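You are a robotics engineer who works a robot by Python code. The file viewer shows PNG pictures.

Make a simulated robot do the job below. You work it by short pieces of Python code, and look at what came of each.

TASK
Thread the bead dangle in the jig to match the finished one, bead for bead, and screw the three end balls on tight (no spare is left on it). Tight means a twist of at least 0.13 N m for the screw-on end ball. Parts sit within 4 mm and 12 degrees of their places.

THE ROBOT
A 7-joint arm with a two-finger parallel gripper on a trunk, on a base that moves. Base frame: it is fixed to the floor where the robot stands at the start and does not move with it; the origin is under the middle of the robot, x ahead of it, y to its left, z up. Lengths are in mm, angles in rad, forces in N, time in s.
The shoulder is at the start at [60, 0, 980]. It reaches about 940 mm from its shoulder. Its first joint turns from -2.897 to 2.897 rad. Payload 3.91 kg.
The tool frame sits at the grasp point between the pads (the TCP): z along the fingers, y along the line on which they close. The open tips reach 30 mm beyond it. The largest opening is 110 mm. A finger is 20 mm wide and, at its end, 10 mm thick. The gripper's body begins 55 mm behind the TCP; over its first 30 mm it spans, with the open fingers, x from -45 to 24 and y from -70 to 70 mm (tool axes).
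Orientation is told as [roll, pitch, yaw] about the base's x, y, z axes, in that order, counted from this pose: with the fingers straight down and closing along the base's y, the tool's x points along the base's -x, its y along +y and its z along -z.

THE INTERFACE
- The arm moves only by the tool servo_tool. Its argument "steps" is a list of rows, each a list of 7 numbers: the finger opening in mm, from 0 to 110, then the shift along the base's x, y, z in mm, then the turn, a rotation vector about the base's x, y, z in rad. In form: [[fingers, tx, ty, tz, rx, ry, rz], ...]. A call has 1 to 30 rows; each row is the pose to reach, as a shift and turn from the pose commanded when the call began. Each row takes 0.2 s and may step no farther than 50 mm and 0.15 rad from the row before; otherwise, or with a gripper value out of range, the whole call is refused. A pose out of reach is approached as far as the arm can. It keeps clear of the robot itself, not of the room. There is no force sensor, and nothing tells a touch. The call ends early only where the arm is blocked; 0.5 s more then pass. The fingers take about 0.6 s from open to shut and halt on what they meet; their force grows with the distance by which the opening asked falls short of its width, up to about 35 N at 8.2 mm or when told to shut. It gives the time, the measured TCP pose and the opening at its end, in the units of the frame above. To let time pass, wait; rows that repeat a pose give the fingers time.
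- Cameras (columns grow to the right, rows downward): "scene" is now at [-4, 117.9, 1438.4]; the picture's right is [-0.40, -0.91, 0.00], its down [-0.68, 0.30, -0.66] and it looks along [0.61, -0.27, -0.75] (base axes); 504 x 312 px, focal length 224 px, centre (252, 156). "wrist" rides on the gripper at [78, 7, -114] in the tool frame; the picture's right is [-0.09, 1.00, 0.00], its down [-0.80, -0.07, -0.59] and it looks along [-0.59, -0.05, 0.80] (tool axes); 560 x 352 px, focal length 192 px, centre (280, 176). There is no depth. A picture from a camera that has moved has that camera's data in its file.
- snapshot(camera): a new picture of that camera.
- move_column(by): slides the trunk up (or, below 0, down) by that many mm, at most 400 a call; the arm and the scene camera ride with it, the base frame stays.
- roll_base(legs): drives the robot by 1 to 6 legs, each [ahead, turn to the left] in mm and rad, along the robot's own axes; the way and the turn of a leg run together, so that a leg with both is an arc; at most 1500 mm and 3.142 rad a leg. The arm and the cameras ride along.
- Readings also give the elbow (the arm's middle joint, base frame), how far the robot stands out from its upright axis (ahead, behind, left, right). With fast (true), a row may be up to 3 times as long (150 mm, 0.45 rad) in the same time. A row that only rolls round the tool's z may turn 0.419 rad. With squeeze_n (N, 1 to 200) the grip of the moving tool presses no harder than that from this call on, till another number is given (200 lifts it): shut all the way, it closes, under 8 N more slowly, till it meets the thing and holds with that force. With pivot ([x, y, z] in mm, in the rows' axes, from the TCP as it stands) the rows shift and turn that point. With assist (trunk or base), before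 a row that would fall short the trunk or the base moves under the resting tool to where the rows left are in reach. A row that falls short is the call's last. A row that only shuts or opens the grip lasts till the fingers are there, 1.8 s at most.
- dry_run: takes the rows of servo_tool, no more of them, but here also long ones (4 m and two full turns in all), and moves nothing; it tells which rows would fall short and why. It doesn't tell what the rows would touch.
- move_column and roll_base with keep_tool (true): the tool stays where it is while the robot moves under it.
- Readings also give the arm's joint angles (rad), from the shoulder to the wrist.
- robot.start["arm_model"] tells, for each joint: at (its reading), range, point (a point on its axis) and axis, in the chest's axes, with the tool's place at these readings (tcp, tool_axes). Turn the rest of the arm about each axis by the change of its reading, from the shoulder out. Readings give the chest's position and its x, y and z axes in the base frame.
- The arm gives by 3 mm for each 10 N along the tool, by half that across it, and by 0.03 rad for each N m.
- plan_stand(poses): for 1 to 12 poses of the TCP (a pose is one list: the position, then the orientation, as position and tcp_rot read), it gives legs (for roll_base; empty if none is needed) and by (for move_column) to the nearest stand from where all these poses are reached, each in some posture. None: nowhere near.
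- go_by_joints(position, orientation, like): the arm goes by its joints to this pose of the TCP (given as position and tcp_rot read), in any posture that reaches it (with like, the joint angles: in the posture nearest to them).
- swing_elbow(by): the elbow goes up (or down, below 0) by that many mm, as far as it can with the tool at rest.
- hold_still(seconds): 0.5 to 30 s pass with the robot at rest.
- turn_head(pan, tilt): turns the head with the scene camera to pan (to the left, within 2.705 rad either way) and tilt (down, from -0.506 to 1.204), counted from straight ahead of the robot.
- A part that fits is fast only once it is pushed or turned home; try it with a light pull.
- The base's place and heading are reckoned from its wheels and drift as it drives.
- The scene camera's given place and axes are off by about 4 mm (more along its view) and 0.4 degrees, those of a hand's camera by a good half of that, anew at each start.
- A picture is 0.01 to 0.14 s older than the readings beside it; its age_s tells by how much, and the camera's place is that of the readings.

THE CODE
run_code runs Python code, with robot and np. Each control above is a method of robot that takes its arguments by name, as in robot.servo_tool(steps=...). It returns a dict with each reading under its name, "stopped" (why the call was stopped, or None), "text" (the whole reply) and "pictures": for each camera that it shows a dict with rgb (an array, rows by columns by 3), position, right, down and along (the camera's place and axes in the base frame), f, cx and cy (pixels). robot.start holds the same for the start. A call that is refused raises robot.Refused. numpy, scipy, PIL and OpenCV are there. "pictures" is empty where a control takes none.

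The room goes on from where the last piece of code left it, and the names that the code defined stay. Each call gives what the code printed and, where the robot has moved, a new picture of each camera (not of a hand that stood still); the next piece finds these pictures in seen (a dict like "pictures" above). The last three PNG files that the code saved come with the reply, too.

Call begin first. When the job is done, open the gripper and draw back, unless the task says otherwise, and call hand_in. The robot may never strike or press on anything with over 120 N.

Request:
begin()

```text
The code runs in /workdir/runs/start0.
time: 0.0
position: [302.6, -280.1, 1172.5]
tcp_rot: [0.001, -0.002, 0.0]
gripper_width: 109.9
joint angles: [-0.391, -0.134, -1.121, 1.682, -0.122, 1.518, -0.719]
elbow: [40.8, -44.3, 1355.4]
trunk travel left (down, up): [-425.0, 185.0]
robot x, y, heading: [-0.1, -0.2, 0.0]
stands out: [357.0, 250.0, 258.0, 349.0]
chest position: [0.9, -0.4, 980.9]
chest axes: [[1.0, 0.0, 0.0], [0.0, 1.0, 0.0], [0.0, 0.0, 1.0]]
head pan, tilt: [-0.417, 0.843]
at 0 s; pictures: scene, wrist
```

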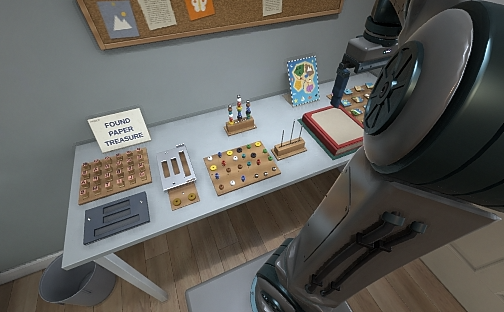

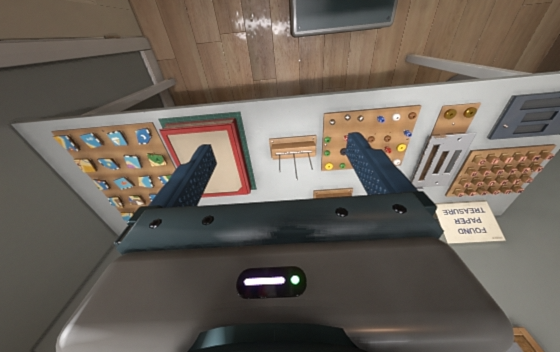

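```python
import numpy as np, cv2, json
from PIL import Image
print(robot.start.keys())
for k,v in robot.start.items():
    if k not in('pictures','text'): print(k, v)
for c,p in robot.start['pictures'].items():
    print(c,{k:v for k,v in p.items() if k!='rgb'})
def save(p,name,s=3,box=None):
    im=p['rgb'] if isinstance(p,dict) else p
    if box: im=im[box[1]:box[3],box[0]:box[2]]
    Image.fromarray(np.ascontiguousarray(im)).resize((int(im.shape[1]*s),int(im.shape[0]*s)),Image.BICUBIC).save(name)
P=robot.start['pictures']
save(P['scene'],'s.png',8,(190,80,330,210))
save(P['wrist'],'w.png',6,(250,90,440,210))
```

```text
dict_keys(['stopped', 'text', 'time', 'position', 'tcp_rot', 'gripper_width', 'joint angles', 'elbow', 'trunk travel left (down, up)', 'robot x, y, heading', 'stands out', 'chest position', 'chest axes', 'head pan, tilt', 'pictures', 'arm_model'])
stopped None
time 0.0
position [302.6, -280.1, 1172.5]
tcp_rot [0.001, -0.002, 0.0]
gripper_width 109.9
joint angles [-0.391, -0.134, -1.121, 1.682, -0.122, 1.518, -0.719]
elbow [40.8, -44.3, 1355.4]
trunk travel left (down, up) [-425.0, 185.0]
robot x, y, heading [-0.1, -0.2, 0.0]
stands out [357.0, 250.0, 258.0, 349.0]
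chest position [0.9, -0.4, 980.9]
chest axes [[1.0, 0.0, 0.0], [0.0, 1.0, 0.0], [0.0, 0.0, 1.0]]
head pan, tilt [-0.417, 0.843]
arm_model {'at': [-0.39165, -0.13474, -1.11998, 1.68337, -0.1213, 1.51774, -0.7182], 'range': [[-2.86234, 2.86234], [-1.46608, 2.05949], [-2.56563, 2.56563], [0.03491, 2.56563], [-2.86234, 2.86234], [-2.00713, 2.00713], [-3.00197, 3.00197]], 'point': [[60.0, 0.0, -159.9], [60.0, 0.0, 0.1], [45.8, -5.8, 113.0], [40.9, -44.7, 378.8], [123.6, -123.1, 410.3], [302.5, -279.5, 397.7], [302.5, -279.5, 327.7]], 'axis': [[0.0, 0.0, -1.0], [-0.3817, 0.9243, 0.0], [-0.1241, -0.0513, 0.9909], [0.6581, 0.7432, 0.1209], [0.7519, -0.6572, -0.0532], [0.6581, 0.7529, 0.0], [-0.0001, 0.0001, -1.0]], 'slides': [False, False, False, False, False, False, False], 'tcp': [302.5, -279.4, 192.7], 'tool_axes': [[-1.0, 0.0, 0.0001], [0.0, 1.0, 0.0001], [-0.0001, 0.0001, -1.0]]}
scene {'position': array([  -4. ,  117.9, 1438.4]), 'right': array([-0.4048, -0.9144,  0.    ]), 'down': array([-0.6831,  0.3024, -0.6648]), 'along': array([ 0.6079, -0.2691, -0.747 ]), 'f': 223.8, 'cx': 252.0, 'cy': 156.0, 'age_s': 0.024}
wrist {'position': array([ 225. , -273.1, 1286.3]), 'right': array([8.750e-02, 9.961e-01, 5.000e-04]), 'down': array([ 0.8013, -0.0707,  0.594 ]), 'along': array([ 0.5917, -0.0516, -0.8045]), 'f': 191.7, 'cx': 280.0, 'cy': 176.0, 'age_s': 0.021}
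at 0 s; pictures: s.png, w.png
```

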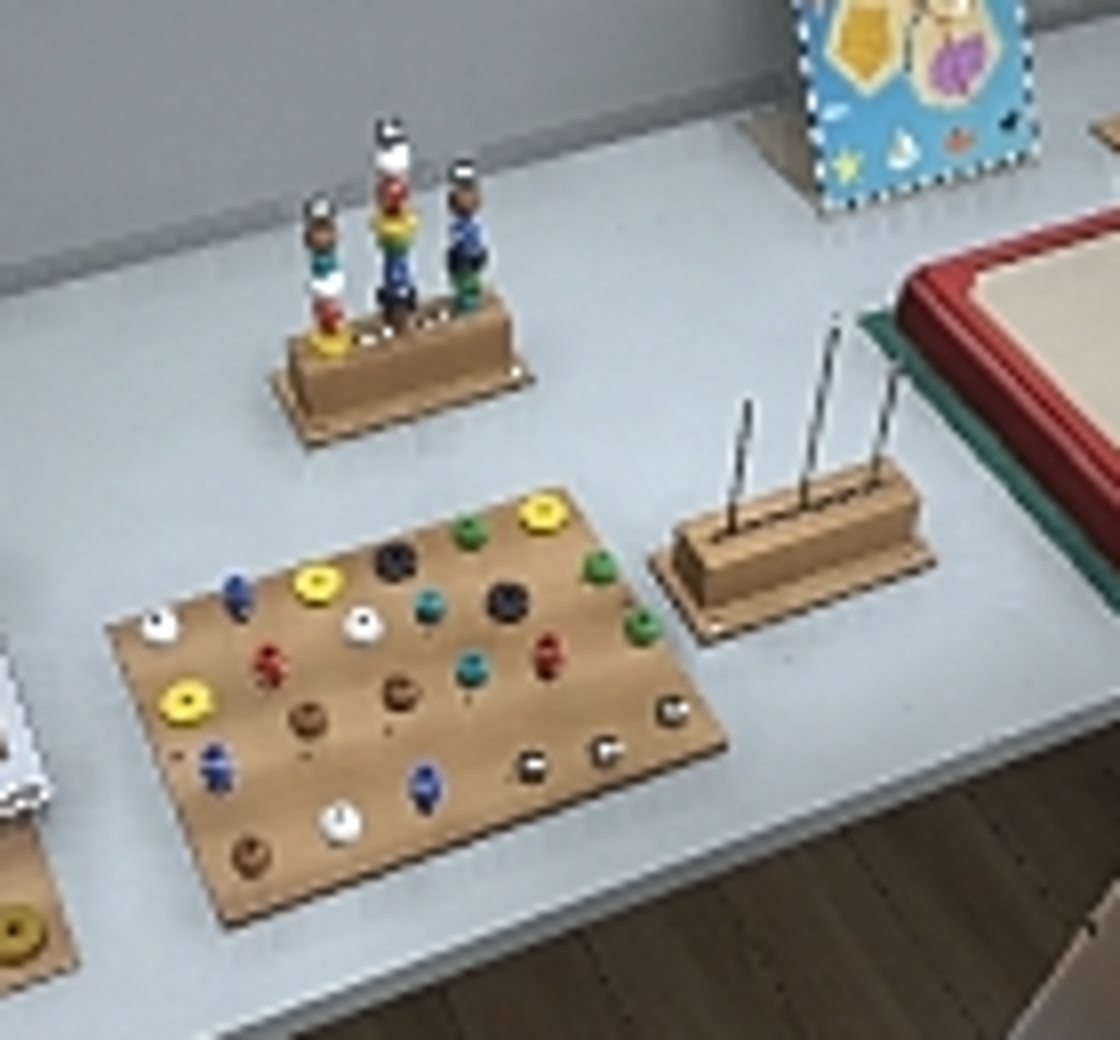

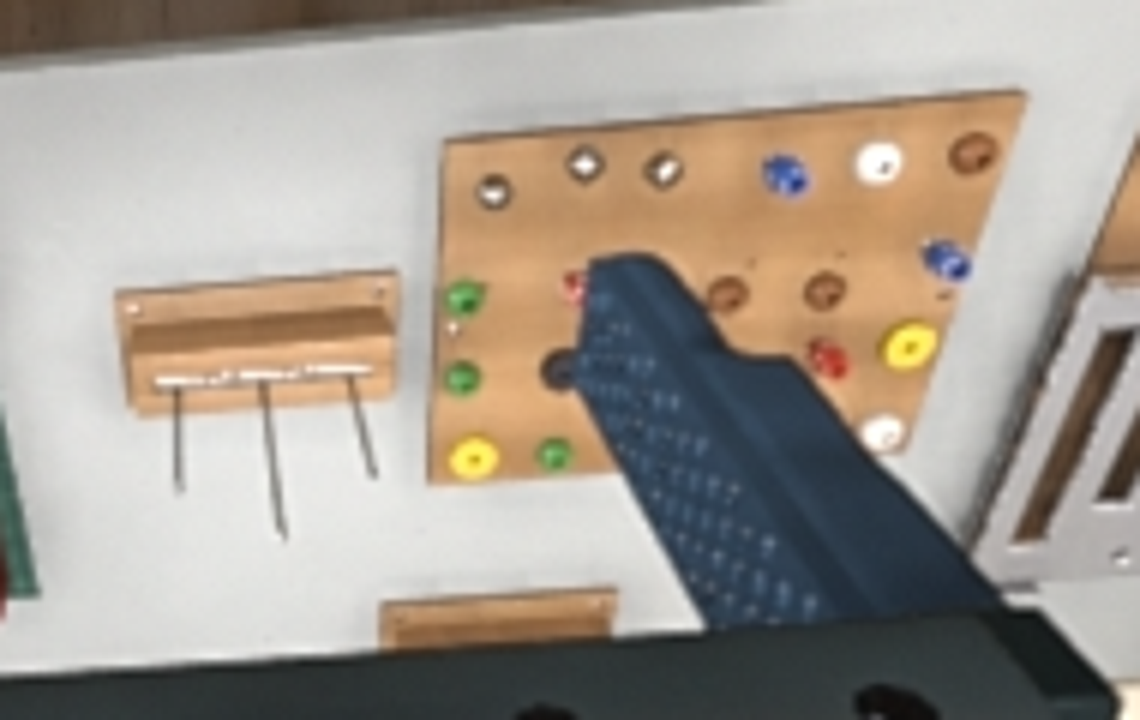

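```python
def ray(p,u,v):
    d=np.array(p['along'])+np.array(p['right'])*(u-p['cx'])/p['f']+np.array(p['down'])*(v-p['cy'])/p['f']
    return np.array(p['position'],float), d/np.linalg.norm(d)
def tri(obs):
    A=np.zeros((3,3));b=np.zeros(3)
    for p,u,v in obs:
        o,d=ray(p,u,v);M=np.eye(3)-np.outer(d,d);A+=M;b+=M@o
    X=np.linalg.solve(A,b)
    res=[np.linalg.norm((np.eye(3)-np.outer(d,d))@(X-o)) for o,d in [ray(*x) for x in obs]]
    return X,np.round(res,2)
def onz(p,u,v,z):
    o,d=ray(p,u,v);return o+d*(z-o[2])/d[2]
def proj(p,X):
    r=np.array(X,float)-p['position'];z=r@p['along']
    return np.array([p['cx']+p['f']*(r@p['right'])/z,p['cy']+p['f']*(r@p['down'])/z])
np.set_printoptions(precision=2,suppress=True,linewidth=160)
S=P['scene'];W=P['wrist']
s=lambda u,v:(S,190+u/8,80+v/8); w=lambda u,v:(W,250+u/6,90+v/6)
for n,a,b in [('tray near left',(228,925),(1025,92)),('near right',(728,745),(445,140)),('far right',(565,487),(430,485)),('yellow',(543,512),(473,458)),('tip L',(749,400),(375,478)),('tip M',(836,318),(285,541)),('tip R',(897,368),(180,492)),('base L',(733,530),(350,375)),('base M',(805,505),(263,380)),('base R',(877,480),(178,385)),('model corner',(310,447),(615,590)),('model corner',(535,378),(381,603))]:
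    print(n,tri([s(*a),w(*b)]))
```

```text
tray near left (array([395.83,  59.96, 804.89]), array([1.17, 1.17]))
near right (array([ 397.27, -174.35,  799.29]), array([1.64, 1.64]))
far right (array([ 571.25, -175.06,  805.05]), array([0.55, 0.55]))
yellow (array([ 553.92, -155.2 ,  810.26]), array([1.4, 1.4]))
tip L (array([ 485.54, -219.33,  917.17]), array([0.59, 0.59]))
tip M (array([ 485.94, -257.19,  950.88]), array([0.45, 0.45]))
tip R (array([ 488.62, -296.66,  908.67]), array([1.84, 1.84]))
base L (array([ 484.43, -219.64,  837.47]), array([0.31, 0.31]))
base M (array([ 483.6 , -258.16,  838.5 ]), array([0.87, 0.87]))
base R (array([ 481.07, -295.83,  842.08]), array([1.15, 1.15]))
model corner (array([655.74, -69.11, 799.79]), array([0.93, 0.93]))
model corner (array([ 654.53, -197.63,  801.  ]), array([2.25, 2.25]))
at 0 s; pictures: none, as the robot has not moved
```

```python
from scipy.spatial.transform import Rotation as Rot
import pickle, time
R0=np.array([[-1,0,0],[0,1,0],[0,0,-1.]]).T
def Rof(rpy): return Rot.from_euler('xyz',rpy).as_matrix()@R0
def rpyof(R): return Rot.from_matrix(R@R0.T).as_euler('xyz')
class St: pass
st=St(); st.p=np.array([302.5,-279.8,1172.8]); st.R=Rof([0,0,0]); st.g=110.; st.last=robot.start
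def upd(r):
    st.last=r; st.mp=np.array(r['position']); st.mR=Rof(r['tcp_rot']); st.w=r['gripper_width']
    if r.get('stopped'): print('STOPPED',r['stopped'])
    return r
upd(robot.start)
def rows_to(p,R,g,step=40,ang=0.13,p0=None,R0_=None):
    p0=st.p if p0 is None else p0; Ra=st.R if R0_ is None else R0_
    d=np.array(p,float)-p0; rv=Rot.from_matrix(R@Ra.T).as_rotvec()
    n=max(1,int(np.ceil(max(np.linalg.norm(d)/step,np.linalg.norm(rv)/ang))))
    return [(p0+d*(i+1)/n, Rot.from_rotvec(rv*(i+1)/n).as_matrix()@Ra, g) for i in range(n)]
def run(path,**kw):
    r=None
    for k in range(0,len(path),30):
        ch=path[k:k+30]
        steps=[[float(g)]+[float(x) for x in (p-st.p)]+[float(x) for x in Rot.from_matrix(R@st.R.T).as_rotvec()] for p,R,g in ch]
        r=robot.servo_tool(steps=steps,**kw); upd(r)
        st.p,st.R,st.g=np.array(ch[-1][0],float),ch[-1][1],ch[-1][2]
        if r.get('stopped'):
            print(r['text']); st.p=st.mp.copy(); st.R=st.mR.copy(); break
    return r
def go(p=None,rpy=None,g=None,step=40,ang=0.13,hold=0,**kw):
    p=st.p if p is None else np.array(p,float); R=st.R if rpy is None else (Rof(rpy) if np.ndim(rpy)==1 else rpy); g=st.g if g is None else g
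    path=rows_to(p,R,g,step,ang); path+= [path[-1]]*hold
    return run(path,**kw)
def info(): print('t',st.last['time'],'cmd',st.p,'meas',st.mp,'rot',st.last['tcp_rot'],'w',st.w,'J',st.last['joint angles'])
LOG=[]
def snap(cam='wrist'):
    r=robot.snapshot(camera=cam); p=r['pictures'][cam]
    if 'position' in r: upd(r)
    p['tp']=st.mp.copy(); p['tR']=st.mR.copy(); p['w']=st.w; p['id']=len(LOG); LOG.append(p); return p
r=go([440,-60,1050],[0,0,0]); print(r['text']); print(r['pictures'].keys())
r=go([470,-60,930],[0,0,0]); info()
r=robot.snapshot(camera='wrist'); print(r.keys(), r['text'])
a=snap(); save(a,'w.png',3)
```

```text
time: 2.1
position: [439.9, -61.7, 1050.9]
tcp_rot: [-0.001, 0.0, -0.002]
gripper_width: 109.9
joint angles: [-0.538, 0.038, -0.712, 1.948, 0.024, 1.166, -0.185]
elbow: [110.5, 3.0, 1360.2]
joints allow a turn about the tool's z of: [3.142, -2.793]
trunk travel left (down, up): [-425.0, 185.0]
robot x, y, heading: [-0.1, -0.2, 0.0]
stands out: [487.0, 250.0, 258.0, 258.0]
chest position: [0.7, -0.5, 980.9]
chest axes: [[1.0, 0.0001, 0.0002], [-0.0001, 1.0, 0.0002], [-0.0002, -0.0002, 1.0]]
head pan, tilt: [-0.417, 0.843]
dict_keys([])
t 3.4 cmd [470. -60. 930.] meas [470.2 -61.1 931.6] rot [0.001, 0.0, 0.0] w 109.9 J [-0.452, 0.309, -0.702, 2.053, 0.26, 0.869, -0.396]
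dict_keys(['stopped', 'text', 'taken', 'pictures']) taken
at 3 s; pictures: scene, wrist, w.png
```

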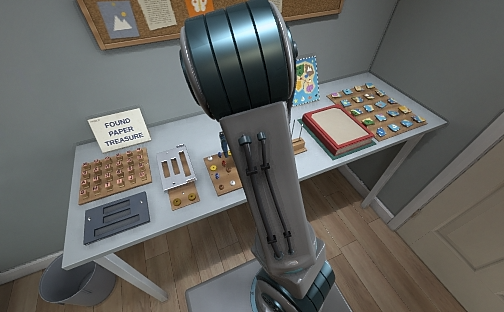

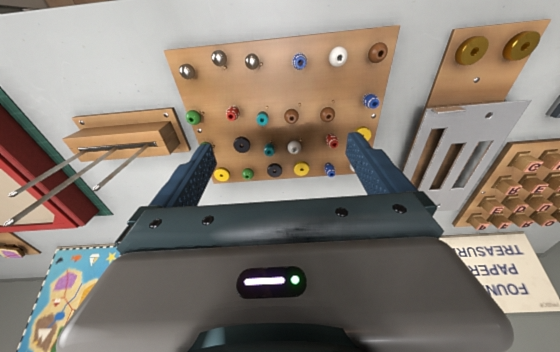

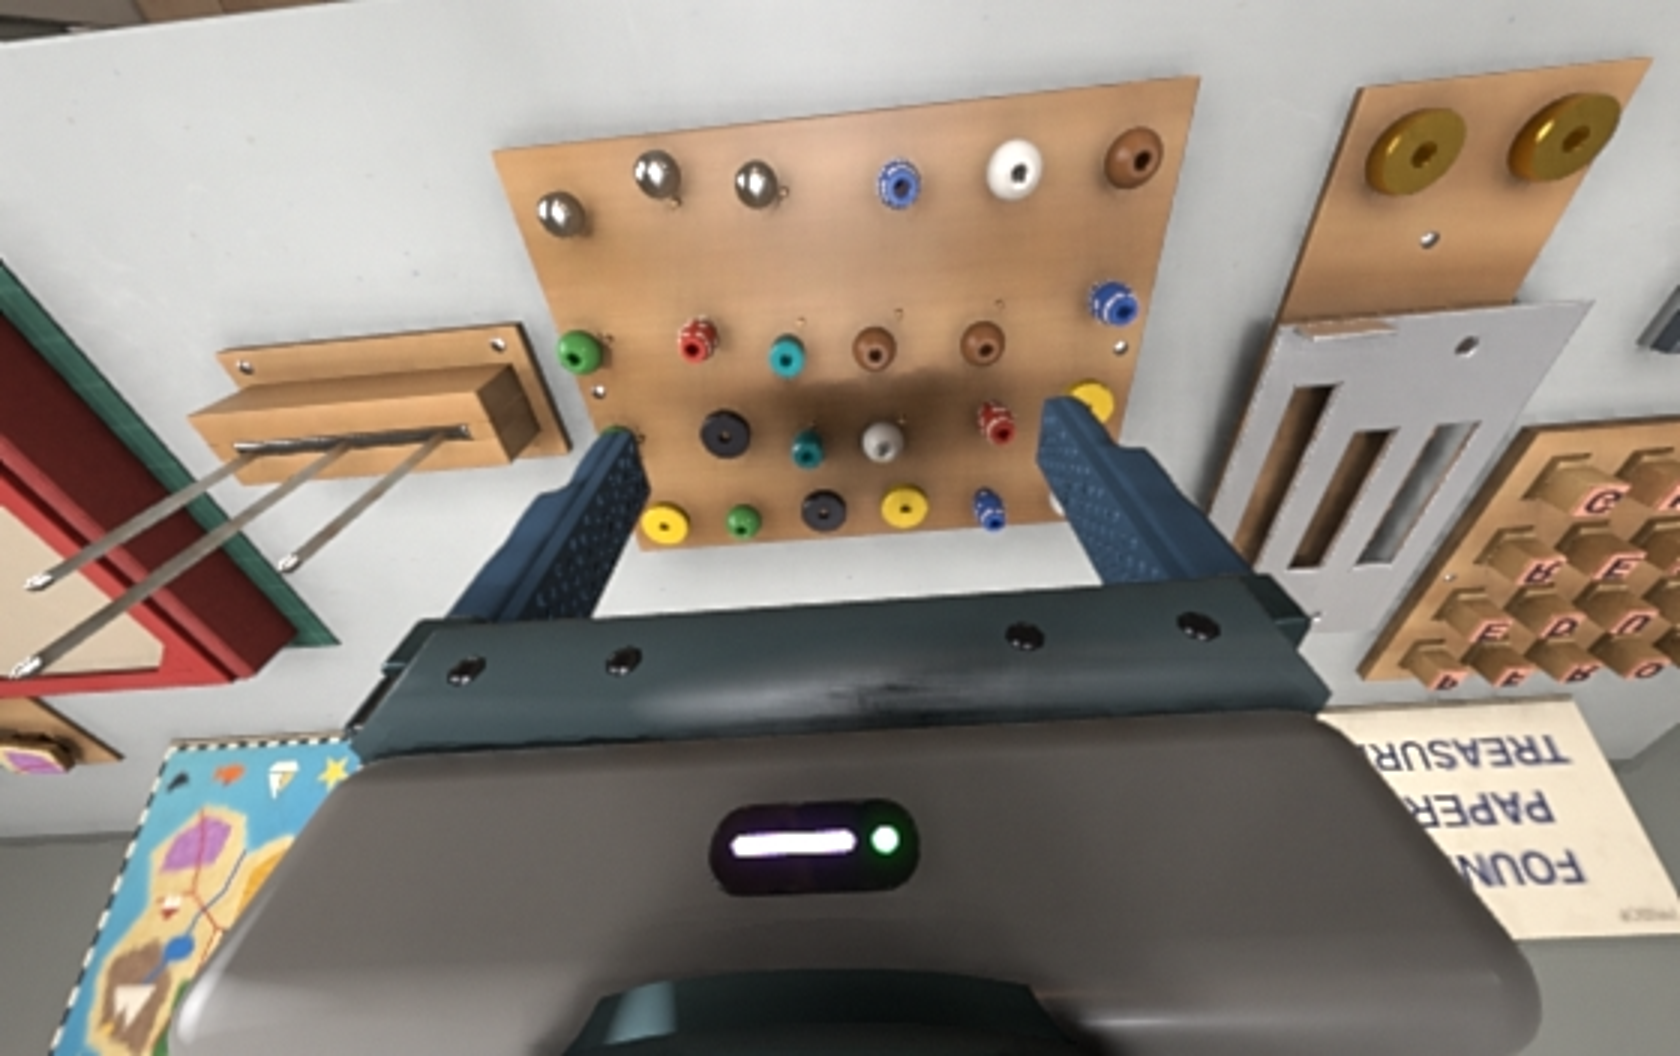

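```python
def dry(path):
    steps=[[float(g)]+[float(x) for x in (p-st.p)]+[float(x) for x in Rot.from_matrix(R@st.R.T).as_rotvec()] for p,R,g in path]
    return robot.dry_run(steps=steps)['text']
print(dry(rows_to([590,-125,950],Rof([0,-0.7,0]),110)))
go([480,-100,990],[0,-0.2,0])
go([590,-125,950],[0,-0.7,0]); info()
a=snap(); 
def savef(p,name,s=3,box=None):
    im=p['rgb']
    if box: im=im[max(0,box[1]):box[3],max(0,box[0]):box[2]]
    im=im[::-1,::-1]
    save(im,name,s)
savef(a,'w.png',6,(170,30,390,220))
```

```text
every row is in reach
t 5.5 cmd [ 590. -125.  950.] meas [ 590.2 -125.6  951.2] rot [0.002, -0.701, 0.003] w 109.9 J [0.051, 0.307, -0.297, 2.075, 1.285, 0.298, -1.477]
at 5 s; pictures: scene, wrist, w.png
```

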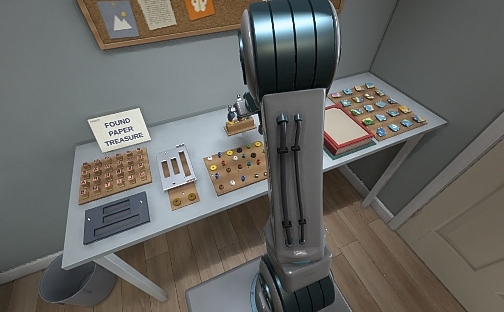

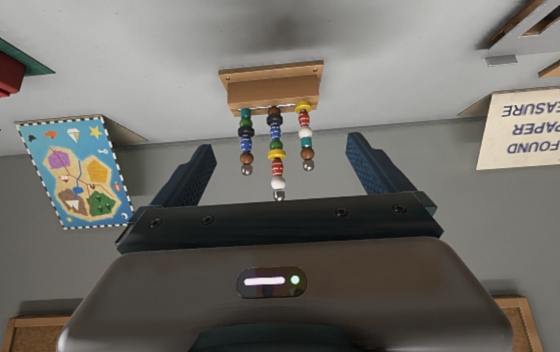

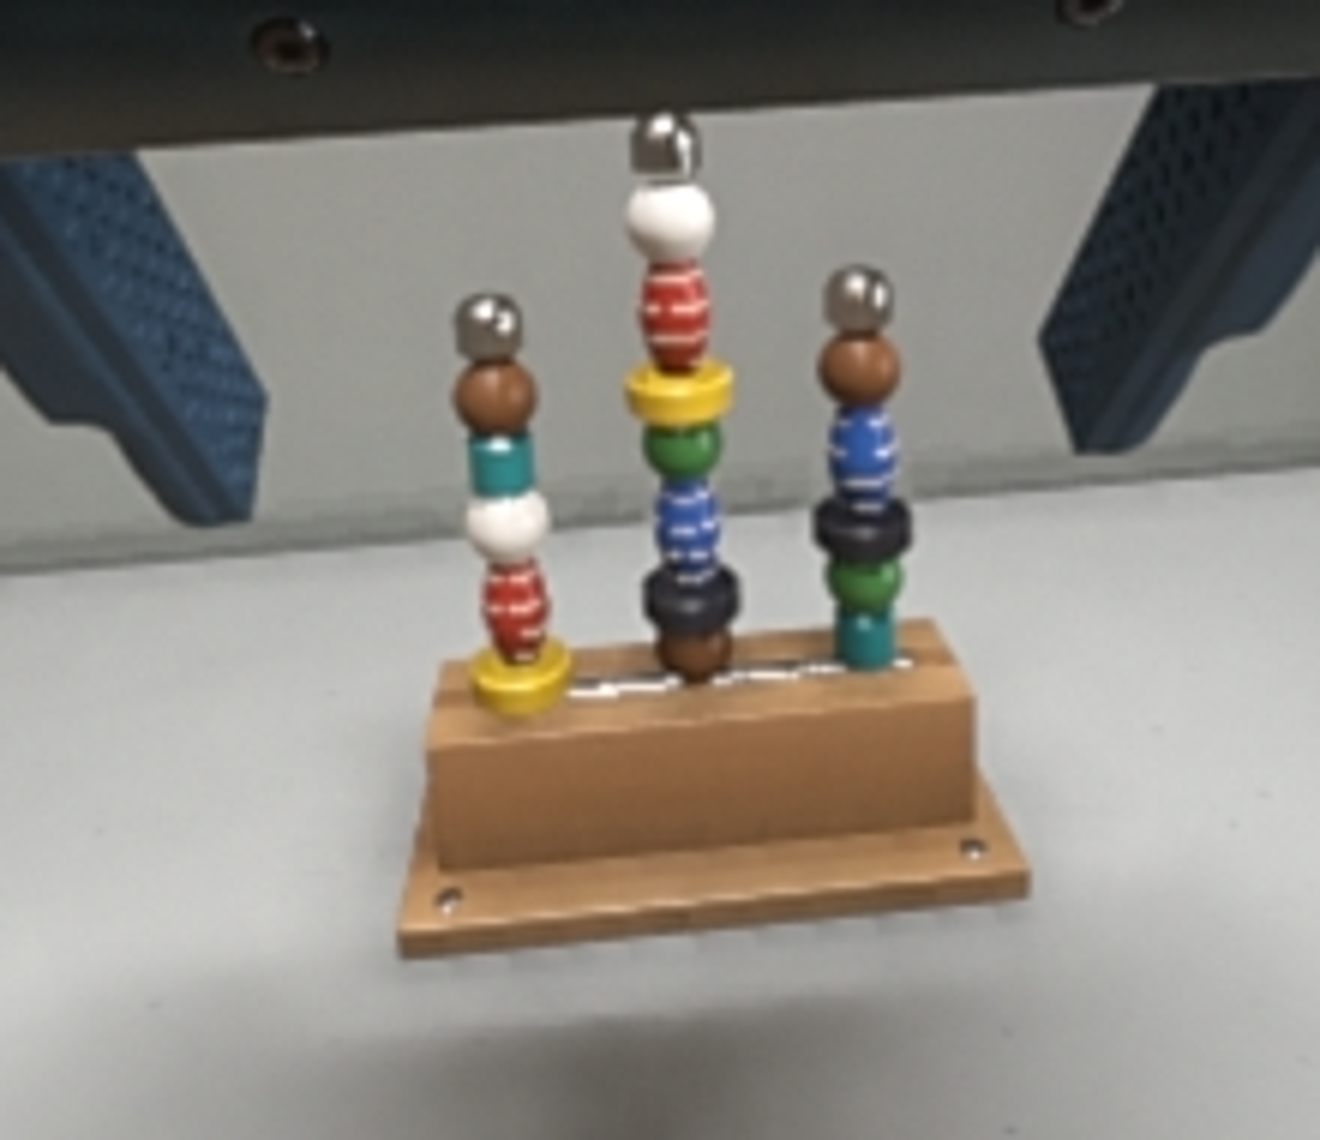

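```python
M1=a
go([640,-131,935],[0,-0.8,0],step=25); info()
M2=snap(); savef(M2,'w.png',7,(190,30,370,220))
go([640,-131,900],[0,-0.85,0],step=25); info()
M3=snap(); savef(M3,'w2.png',7,(190,30,370,220))
```

```text
t 6.7 cmd [ 640. -131.  935.] meas [ 641.6 -132.4  933.5] rot [-0.003, -0.801, 0.004] w 109.9 J [0.138, 0.429, -0.19, 1.979, 1.745, 0.283, -1.918]
t 7.5 cmd [ 640. -131.  900.] meas [ 641.2 -130.8  898.3] rot [0.002, -0.845, 0.0] w 109.9 J [0.054, 0.51, -0.295, 2.028, 2.152, 0.4, -2.293]
at 7 s; pictures: scene, wrist, w.png, w2.png
```

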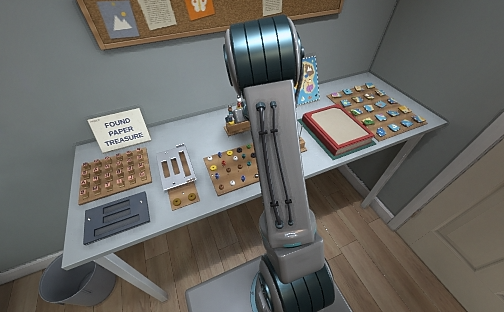

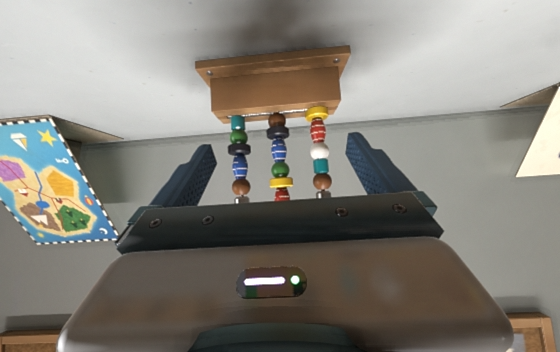

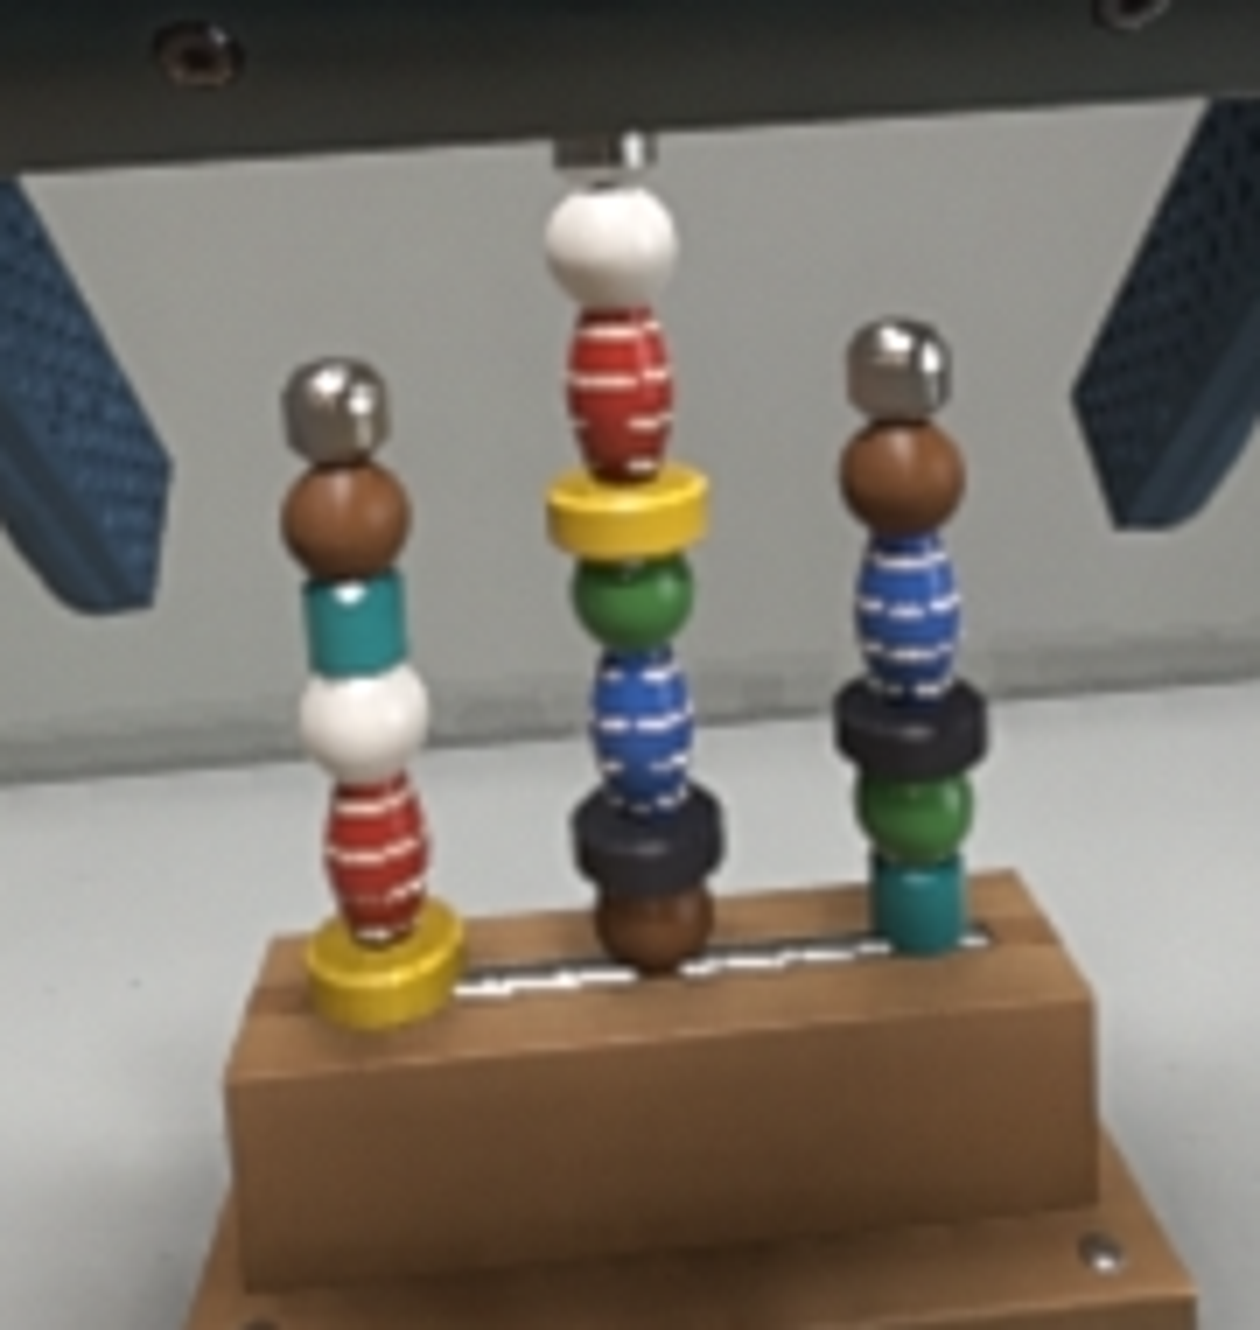

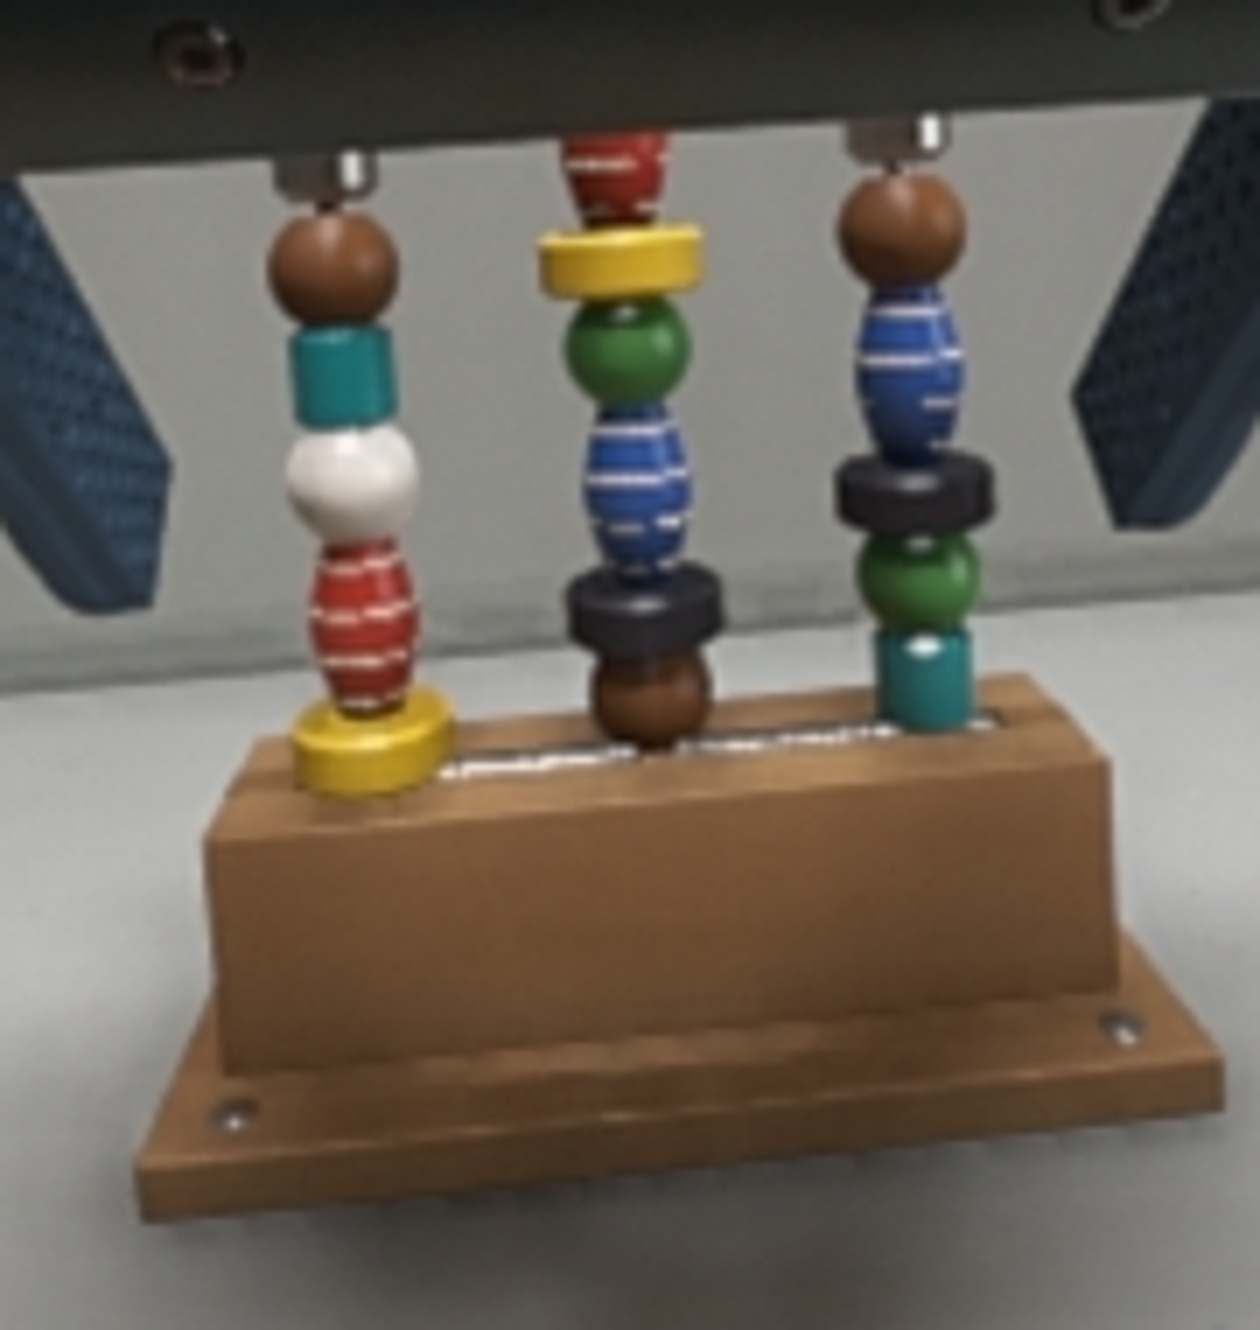

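```python
def unf(box,s,u,v): # pixel in flipped crop -> continuous image coords
    return box[2]-u/s, box[3]-v/s
b7=(190,30,370,220)
def onx(p,u,v,x):
    o,d=ray(p,u,v);return o+d*(x-o[0])/d[0]
for n,a_,b_ in [('brownL',(346,520),(333,268)),('whiteL',(365,718),(353,482)),('greenM',(633,595),(628,350)),('brownR',(902,476),(902,229)),('greenR',(914,805),(920,575)),('screwR',(1100,1252),(1122,1026))]:
    print(n,tri([(M2,*unf(b7,7,*a_)),(M3,*unf(b7,7,*b_))]))
b6=(170,30,390,220)
for n,a_,b_ in [('brownL',(496,398),(333,268)),('whiteL',(508,522),(353,482)),('greenM',(682,443),(628,350)),('brownR',(860,370),(902,229)),('greenR',(865,578),(920,575)),('screwR',(973,850),(1122,1026)),('screwL',(448,900),(235,1115))]:
    print(n,tri([(M1,*unf(b6,6,*a_)),(M3,*unf(b7,7,*b_))]))
go([590,-131,990],[0,-0.6,0])
go([450,-200,1020],[0,-0.5,0]); info()
print(dry(rows_to([440,-257,960],Rof([0,-0.6,0]),110)))
```

```text
brownL (array([681.86, -95.24, 908.56]), array([0.07, 0.07]))
whiteL (array([685.64, -94.75, 878.97]), array([0.12, 0.12]))
greenM (array([ 682.8 , -133.22,  894.68]), array([0.35, 0.35]))
brownR (array([ 683.27, -171.42,  908.42]), array([0.55, 0.55]))
greenR (array([ 683.32, -171.57,  860.15]), array([0.55, 0.55]))
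screwR (array([ 664.3 , -190.11,  804.25]), array([0.6, 0.6]))
brownL (array([682.55, -94.86, 908.46]), array([0.33, 0.33]))
whiteL (array([687.59, -94.26, 878.5 ]), array([0.29, 0.29]))
greenM (array([ 685.02, -132.92,  894.38]), array([0.76, 0.76]))
brownR (array([ 681.45, -170.54,  908.58]), array([0.94, 0.94]))
greenR (array([ 682.62, -171.  ,  860.51]), array([0.93, 0.93]))
screwR (array([ 660.12, -187.83,  807.79]), array([1.22, 1.22]))
screwL (array([669.9 , -75.32, 800.36]), array([0., 0.]))
t 10.1 cmd [ 450. -200. 1020.] meas [ 448.6 -200.1 1023.7] rot [0.004, -0.502, -0.004] w 109.9 J [0.035, 0.0, -0.571, 2.142, 0.485, 0.635, -0.944]
every row is in reach
at 10 s; pictures: scene, wrist
```

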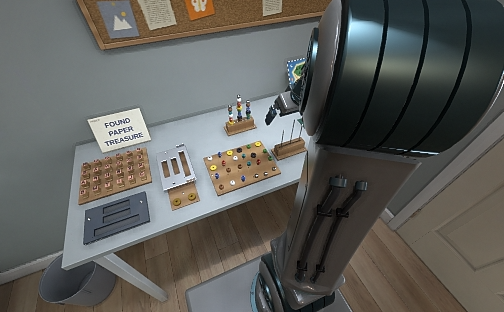

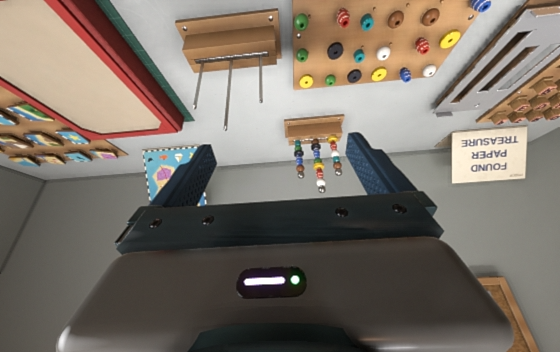

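```python
r=robot.hold_still(seconds=1); upd(r); info()
J0=snap()
go([450,-257,1000],[0,-0.55,0],step=25)
go([455,-257,955],[0,-0.55,0],step=20,hold=3); info()
J1=snap(); savef(J1,'w.png',7,(190,30,370,220))
r=robot.hold_still(seconds=1); upd(r); info()
```

```text
t 11.1 cmd [ 450. -200. 1020.] meas [ 450.  -200.5 1023.4] rot [0.004, -0.502, -0.004] w 109.9 J [0.033, 0.002, -0.571, 2.138, 0.482, 0.635, -0.939]
t 13.3 cmd [ 455. -257.  955.] meas [ 455.2 -257.1  955.1] rot [0.003, -0.549, -0.002] w 109.9 J [0.176, 0.229, -0.618, 2.152, 0.983, 0.609, -1.531]
t 14.3 cmd [ 455. -257.  955.] meas [ 455.3 -257.1  955.3] rot [0.003, -0.549, -0.002] w 109.9 J [0.176, 0.229, -0.618, 2.152, 0.983, 0.611, -1.531]
at 14 s; pictures: scene, wrist, w.png
```

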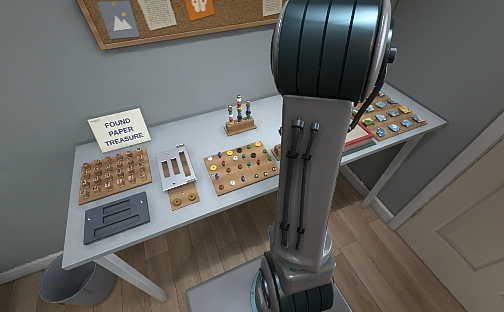

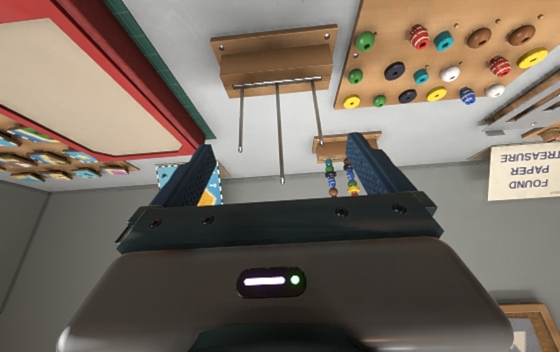

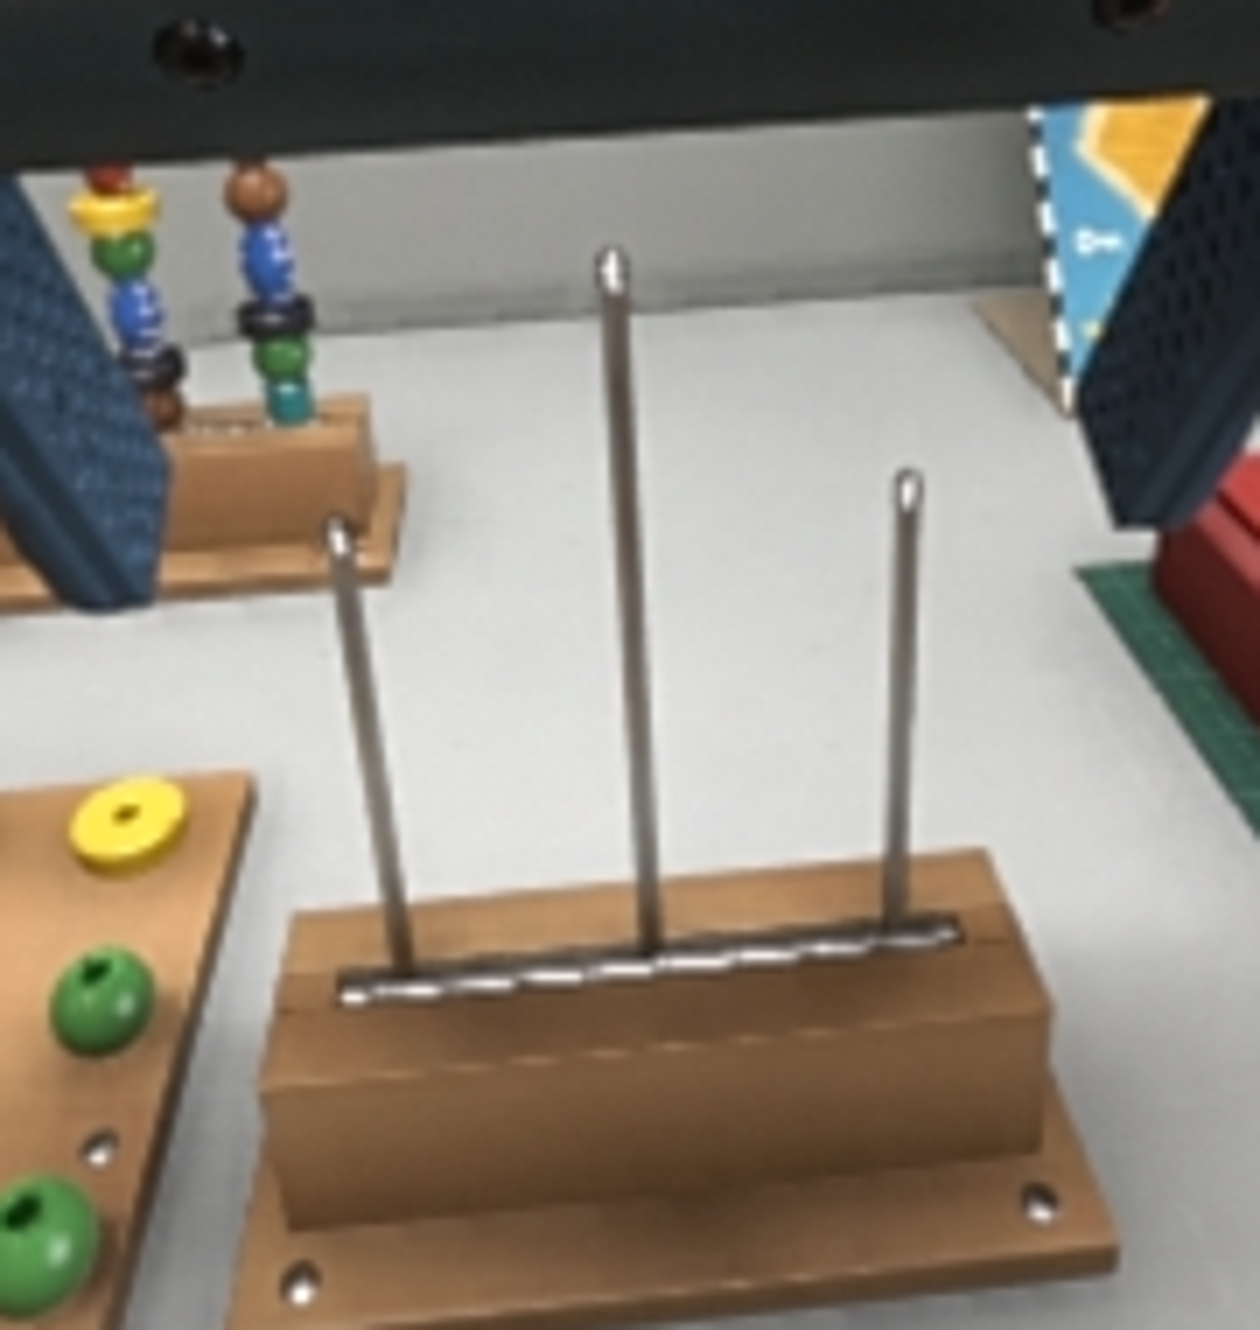

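```python
go([450,-257,1010],[0,-0.4,0],step=25)
CAL=[]
def cal(p,rpy):
    go(p,rpy,hold=3); a=snap(); CAL.append(a); print(len(CAL)-1, st.mp-st.p, np.round(Rot.from_matrix(st.mR@st.R.T).as_rotvec()*1000,1), np.round(st.last['joint angles'],2)); return a
cal([490,-257,1005],[0,0,0])
cal([540,-257,1005],[0,0,0])
cal([500,-257,1005],[0,0,-0.5])
cal([490,-257,1005],[0,0,-1.05])
cal([490,-257,1005],[0,0,-1.571])
cal([450,-230,1005],[0,0,-1.571])
cal([520,-290,1005],[0,0,-1.571])
cal([485,-257,1005],[0,0,-2.1])
cal([485,-257,1005],[0,0,-2.6])
print(st.last['text'])
def mosaic(L,name,cols=3,s=1):
    ims=[x['rgb'] if isinstance(x,dict) else x for x in L]
    while len(ims)%cols: ims.append(np.zeros_like(ims[0]))
    save(np.vstack([np.hstack(ims[i:i+cols]) for i in range(0,len(ims),cols)]),name,s)
mosaic([c['rgb'][:220] for c in CAL],'m.png')
```

```text
0 [-0.3  2.6 -0.4] [ 2. -1.  2.] [-0.01  0.44 -0.74  1.66  0.31  1.17 -0.8 ]
1 [ 0.8 -0.2  0.5] [ 2. -1.  2.] [ 0.01  0.56 -0.72  1.47  0.38  1.25 -0.78]
2 [-0.6  0.6  0.3] [ 0.3 -3.6  2. ] [-0.08  0.49 -0.85  1.62  0.39  1.2  -0.35]
3 [-0.2  0.8 -0.4] [-3.3 -4.2  4. ] [-0.17  0.52 -1.    1.66  0.46  1.22  0.12]
4 [0.1 1.2 1. ] [-3. -3. -3.] [-0.23  0.58 -1.1   1.65  0.54  1.25  0.59]
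5 [ 1.   1.8 -0.7] [-4. -1. -1.] [-0.39  0.47 -1.2   1.83  0.48  1.18  0.61]
6 [ 0.2  3.6 -0.7] [-2. -1. -1.] [-0.1   0.67 -1.05  1.48  0.59  1.32  0.58]
7 [-0.8  0.   0.1] [-2.5  3.7  4. ] [-0.29  0.65 -1.23  1.66  0.63  1.3   1.03]
8 [-1.3  0.1  0.4] [ 0.7  2.7 -3. ] [-0.33  0.72 -1.35  1.66  0.72  1.35  1.47]
time: 28.7
position: [483.7, -256.9, 1005.4]
tcp_rot: [-0.002, -0.002, -2.603]
gripper_width: 109.9
joint angles: [-0.326, 0.724, -1.346, 1.665, 0.721, 1.353, 1.466]
elbow: [313.8, 48.5, 1261.2]
joints allow a turn about the tool's z of: [1.92, -5.061]
trunk travel left (down, up): [-425.0, 185.0]
robot x, y, heading: [-0.1, -0.2, 0.0]
stands out: [581.0, 250.0, 258.0, 323.0]
chest position: [0.5, 0.6, 979.9]
chest axes: [[1.0, 0.0, -0.0001], [0.0, 1.0, -0.0001], [0.0001, 0.0001, 1.0]]
head pan, tilt: [-0.417, 0.843]
at 29 s; pictures: scene, wrist, m.png
```

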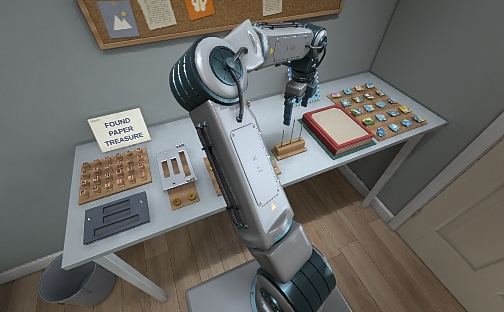

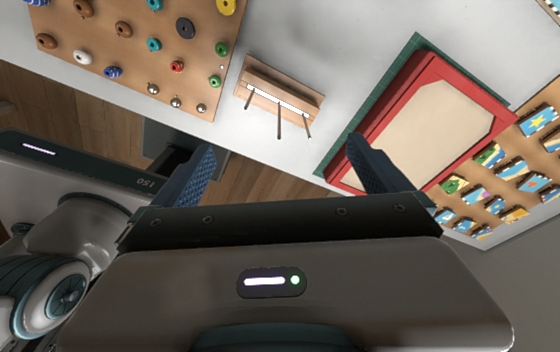

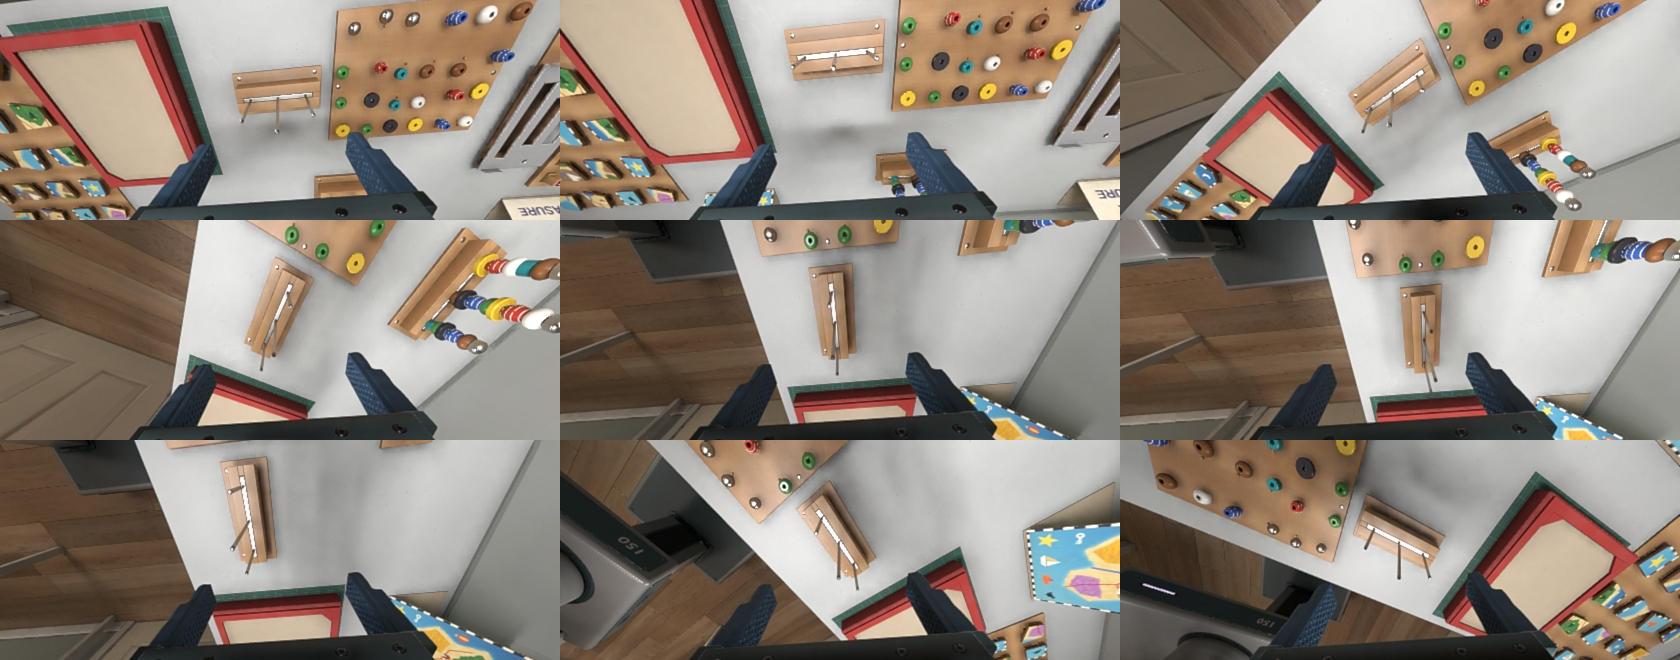

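```python
go([480,-100,1010],[0,0,-2.4])
cal([480,-60,930],[0,0,-2.6])
cal([480,-80,930],[0,0,-2.1])
cal([480,-100,930],[0,0,-1.571])
cal([440,-60,890],[0,0,-1.571])
cal([520,-100,890],[0,0,-1.571])
cal([520,-20,890],[0,0,-1.571])
cal([440,-120,920],[0,0,-1.571])
cal([500,-80,920],[0,0,-1.0])
cal([500,-60,920],[0,0,-0.5])
cal([510,-60,920],[0,0,0])
cal([510,-60,930],[0,-0.3,0])
cal([500,-50,930],[0.25,0,0])
cal([490,-40,930],[0,0,0.7])
cal([480,-30,940],[0,0,1.4])
cal([480,-30,940],[0,0,2.1])
mosaic([c['rgb'][:220] for c in CAL[9:]],'m.png')
```

```text
9 [-0.6  1.   2. ] [-0.9 -0.5 -2. ] [-0.9   0.75 -1.44  2.02  0.83  1.16  1.7 ]
10 [-0.4  0.9  0.8] [ 1.   1.7 -0. ] [-0.81  0.64 -1.32  2.01  0.72  1.07  1.25]
11 [ 0.8 -1.6  0. ] [-1.  4.  3.] [-0.69  0.56 -1.18  2.    0.61  1.01  0.77]
12 [-1.5 -1.3  1.5] [-2.  4.  2.] [-0.83  0.52 -1.2   2.2   0.65  0.86  0.78]
13 [ 0.7 -2.7 -0.4] [-2.  4.  2.] [-0.57  0.69 -1.07  1.9   0.73  1.    0.74]
14 [ 2.4 -0.5  0.5] [-2.  4.  2.] [-0.75  0.68 -1.07  1.93  0.72  0.99  0.91]
15 [3.1 0.5 0. ] [-2.  4.  2.] [-0.69  0.5  -1.22  2.11  0.59  0.94  0.71]
16 [ 0.5  0.2 -1.1] [ 4.4  0.5 -2. ] [-0.61  0.52 -1.    1.96  0.54  0.96  0.34]
17 [-1.   0.7 -1.2] [3.2 1.7 3. ] [-0.58  0.46 -0.9   1.97  0.46  0.92 -0.05]
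18 [-0.1  2.5 -1.3] [2. 4. 2.] [-0.48  0.44 -0.75  1.94  0.38  0.91 -0.47]
19 [-1.9  1.7  0.3] [-2.9  2.   1.1] [-0.49  0.27 -0.73  2.13  0.45  0.55 -0.55]
20 [1.7 1.  0.6] [1. 1. 2.] [-0.33  0.41 -0.68  1.94  0.58  1.04 -0.66]
21 [0.3 0.6 0.1] [-0.5  2.2  2. ] [-0.42  0.34 -0.61  2.    0.25  0.89 -1.02]
22 [ 0.2 -0.2 -0.2] [ 1.  -0.2 -2. ] [-0.36  0.27 -0.5   2.02  0.17  0.88 -1.62]
23 [ 0.5 -0.4  0.1] [-2.7  0.7 -0. ] [-0.24  0.26 -0.36  2.02  0.11  0.88 -2.28]
at 53 s; pictures: scene, wrist, m.png
```

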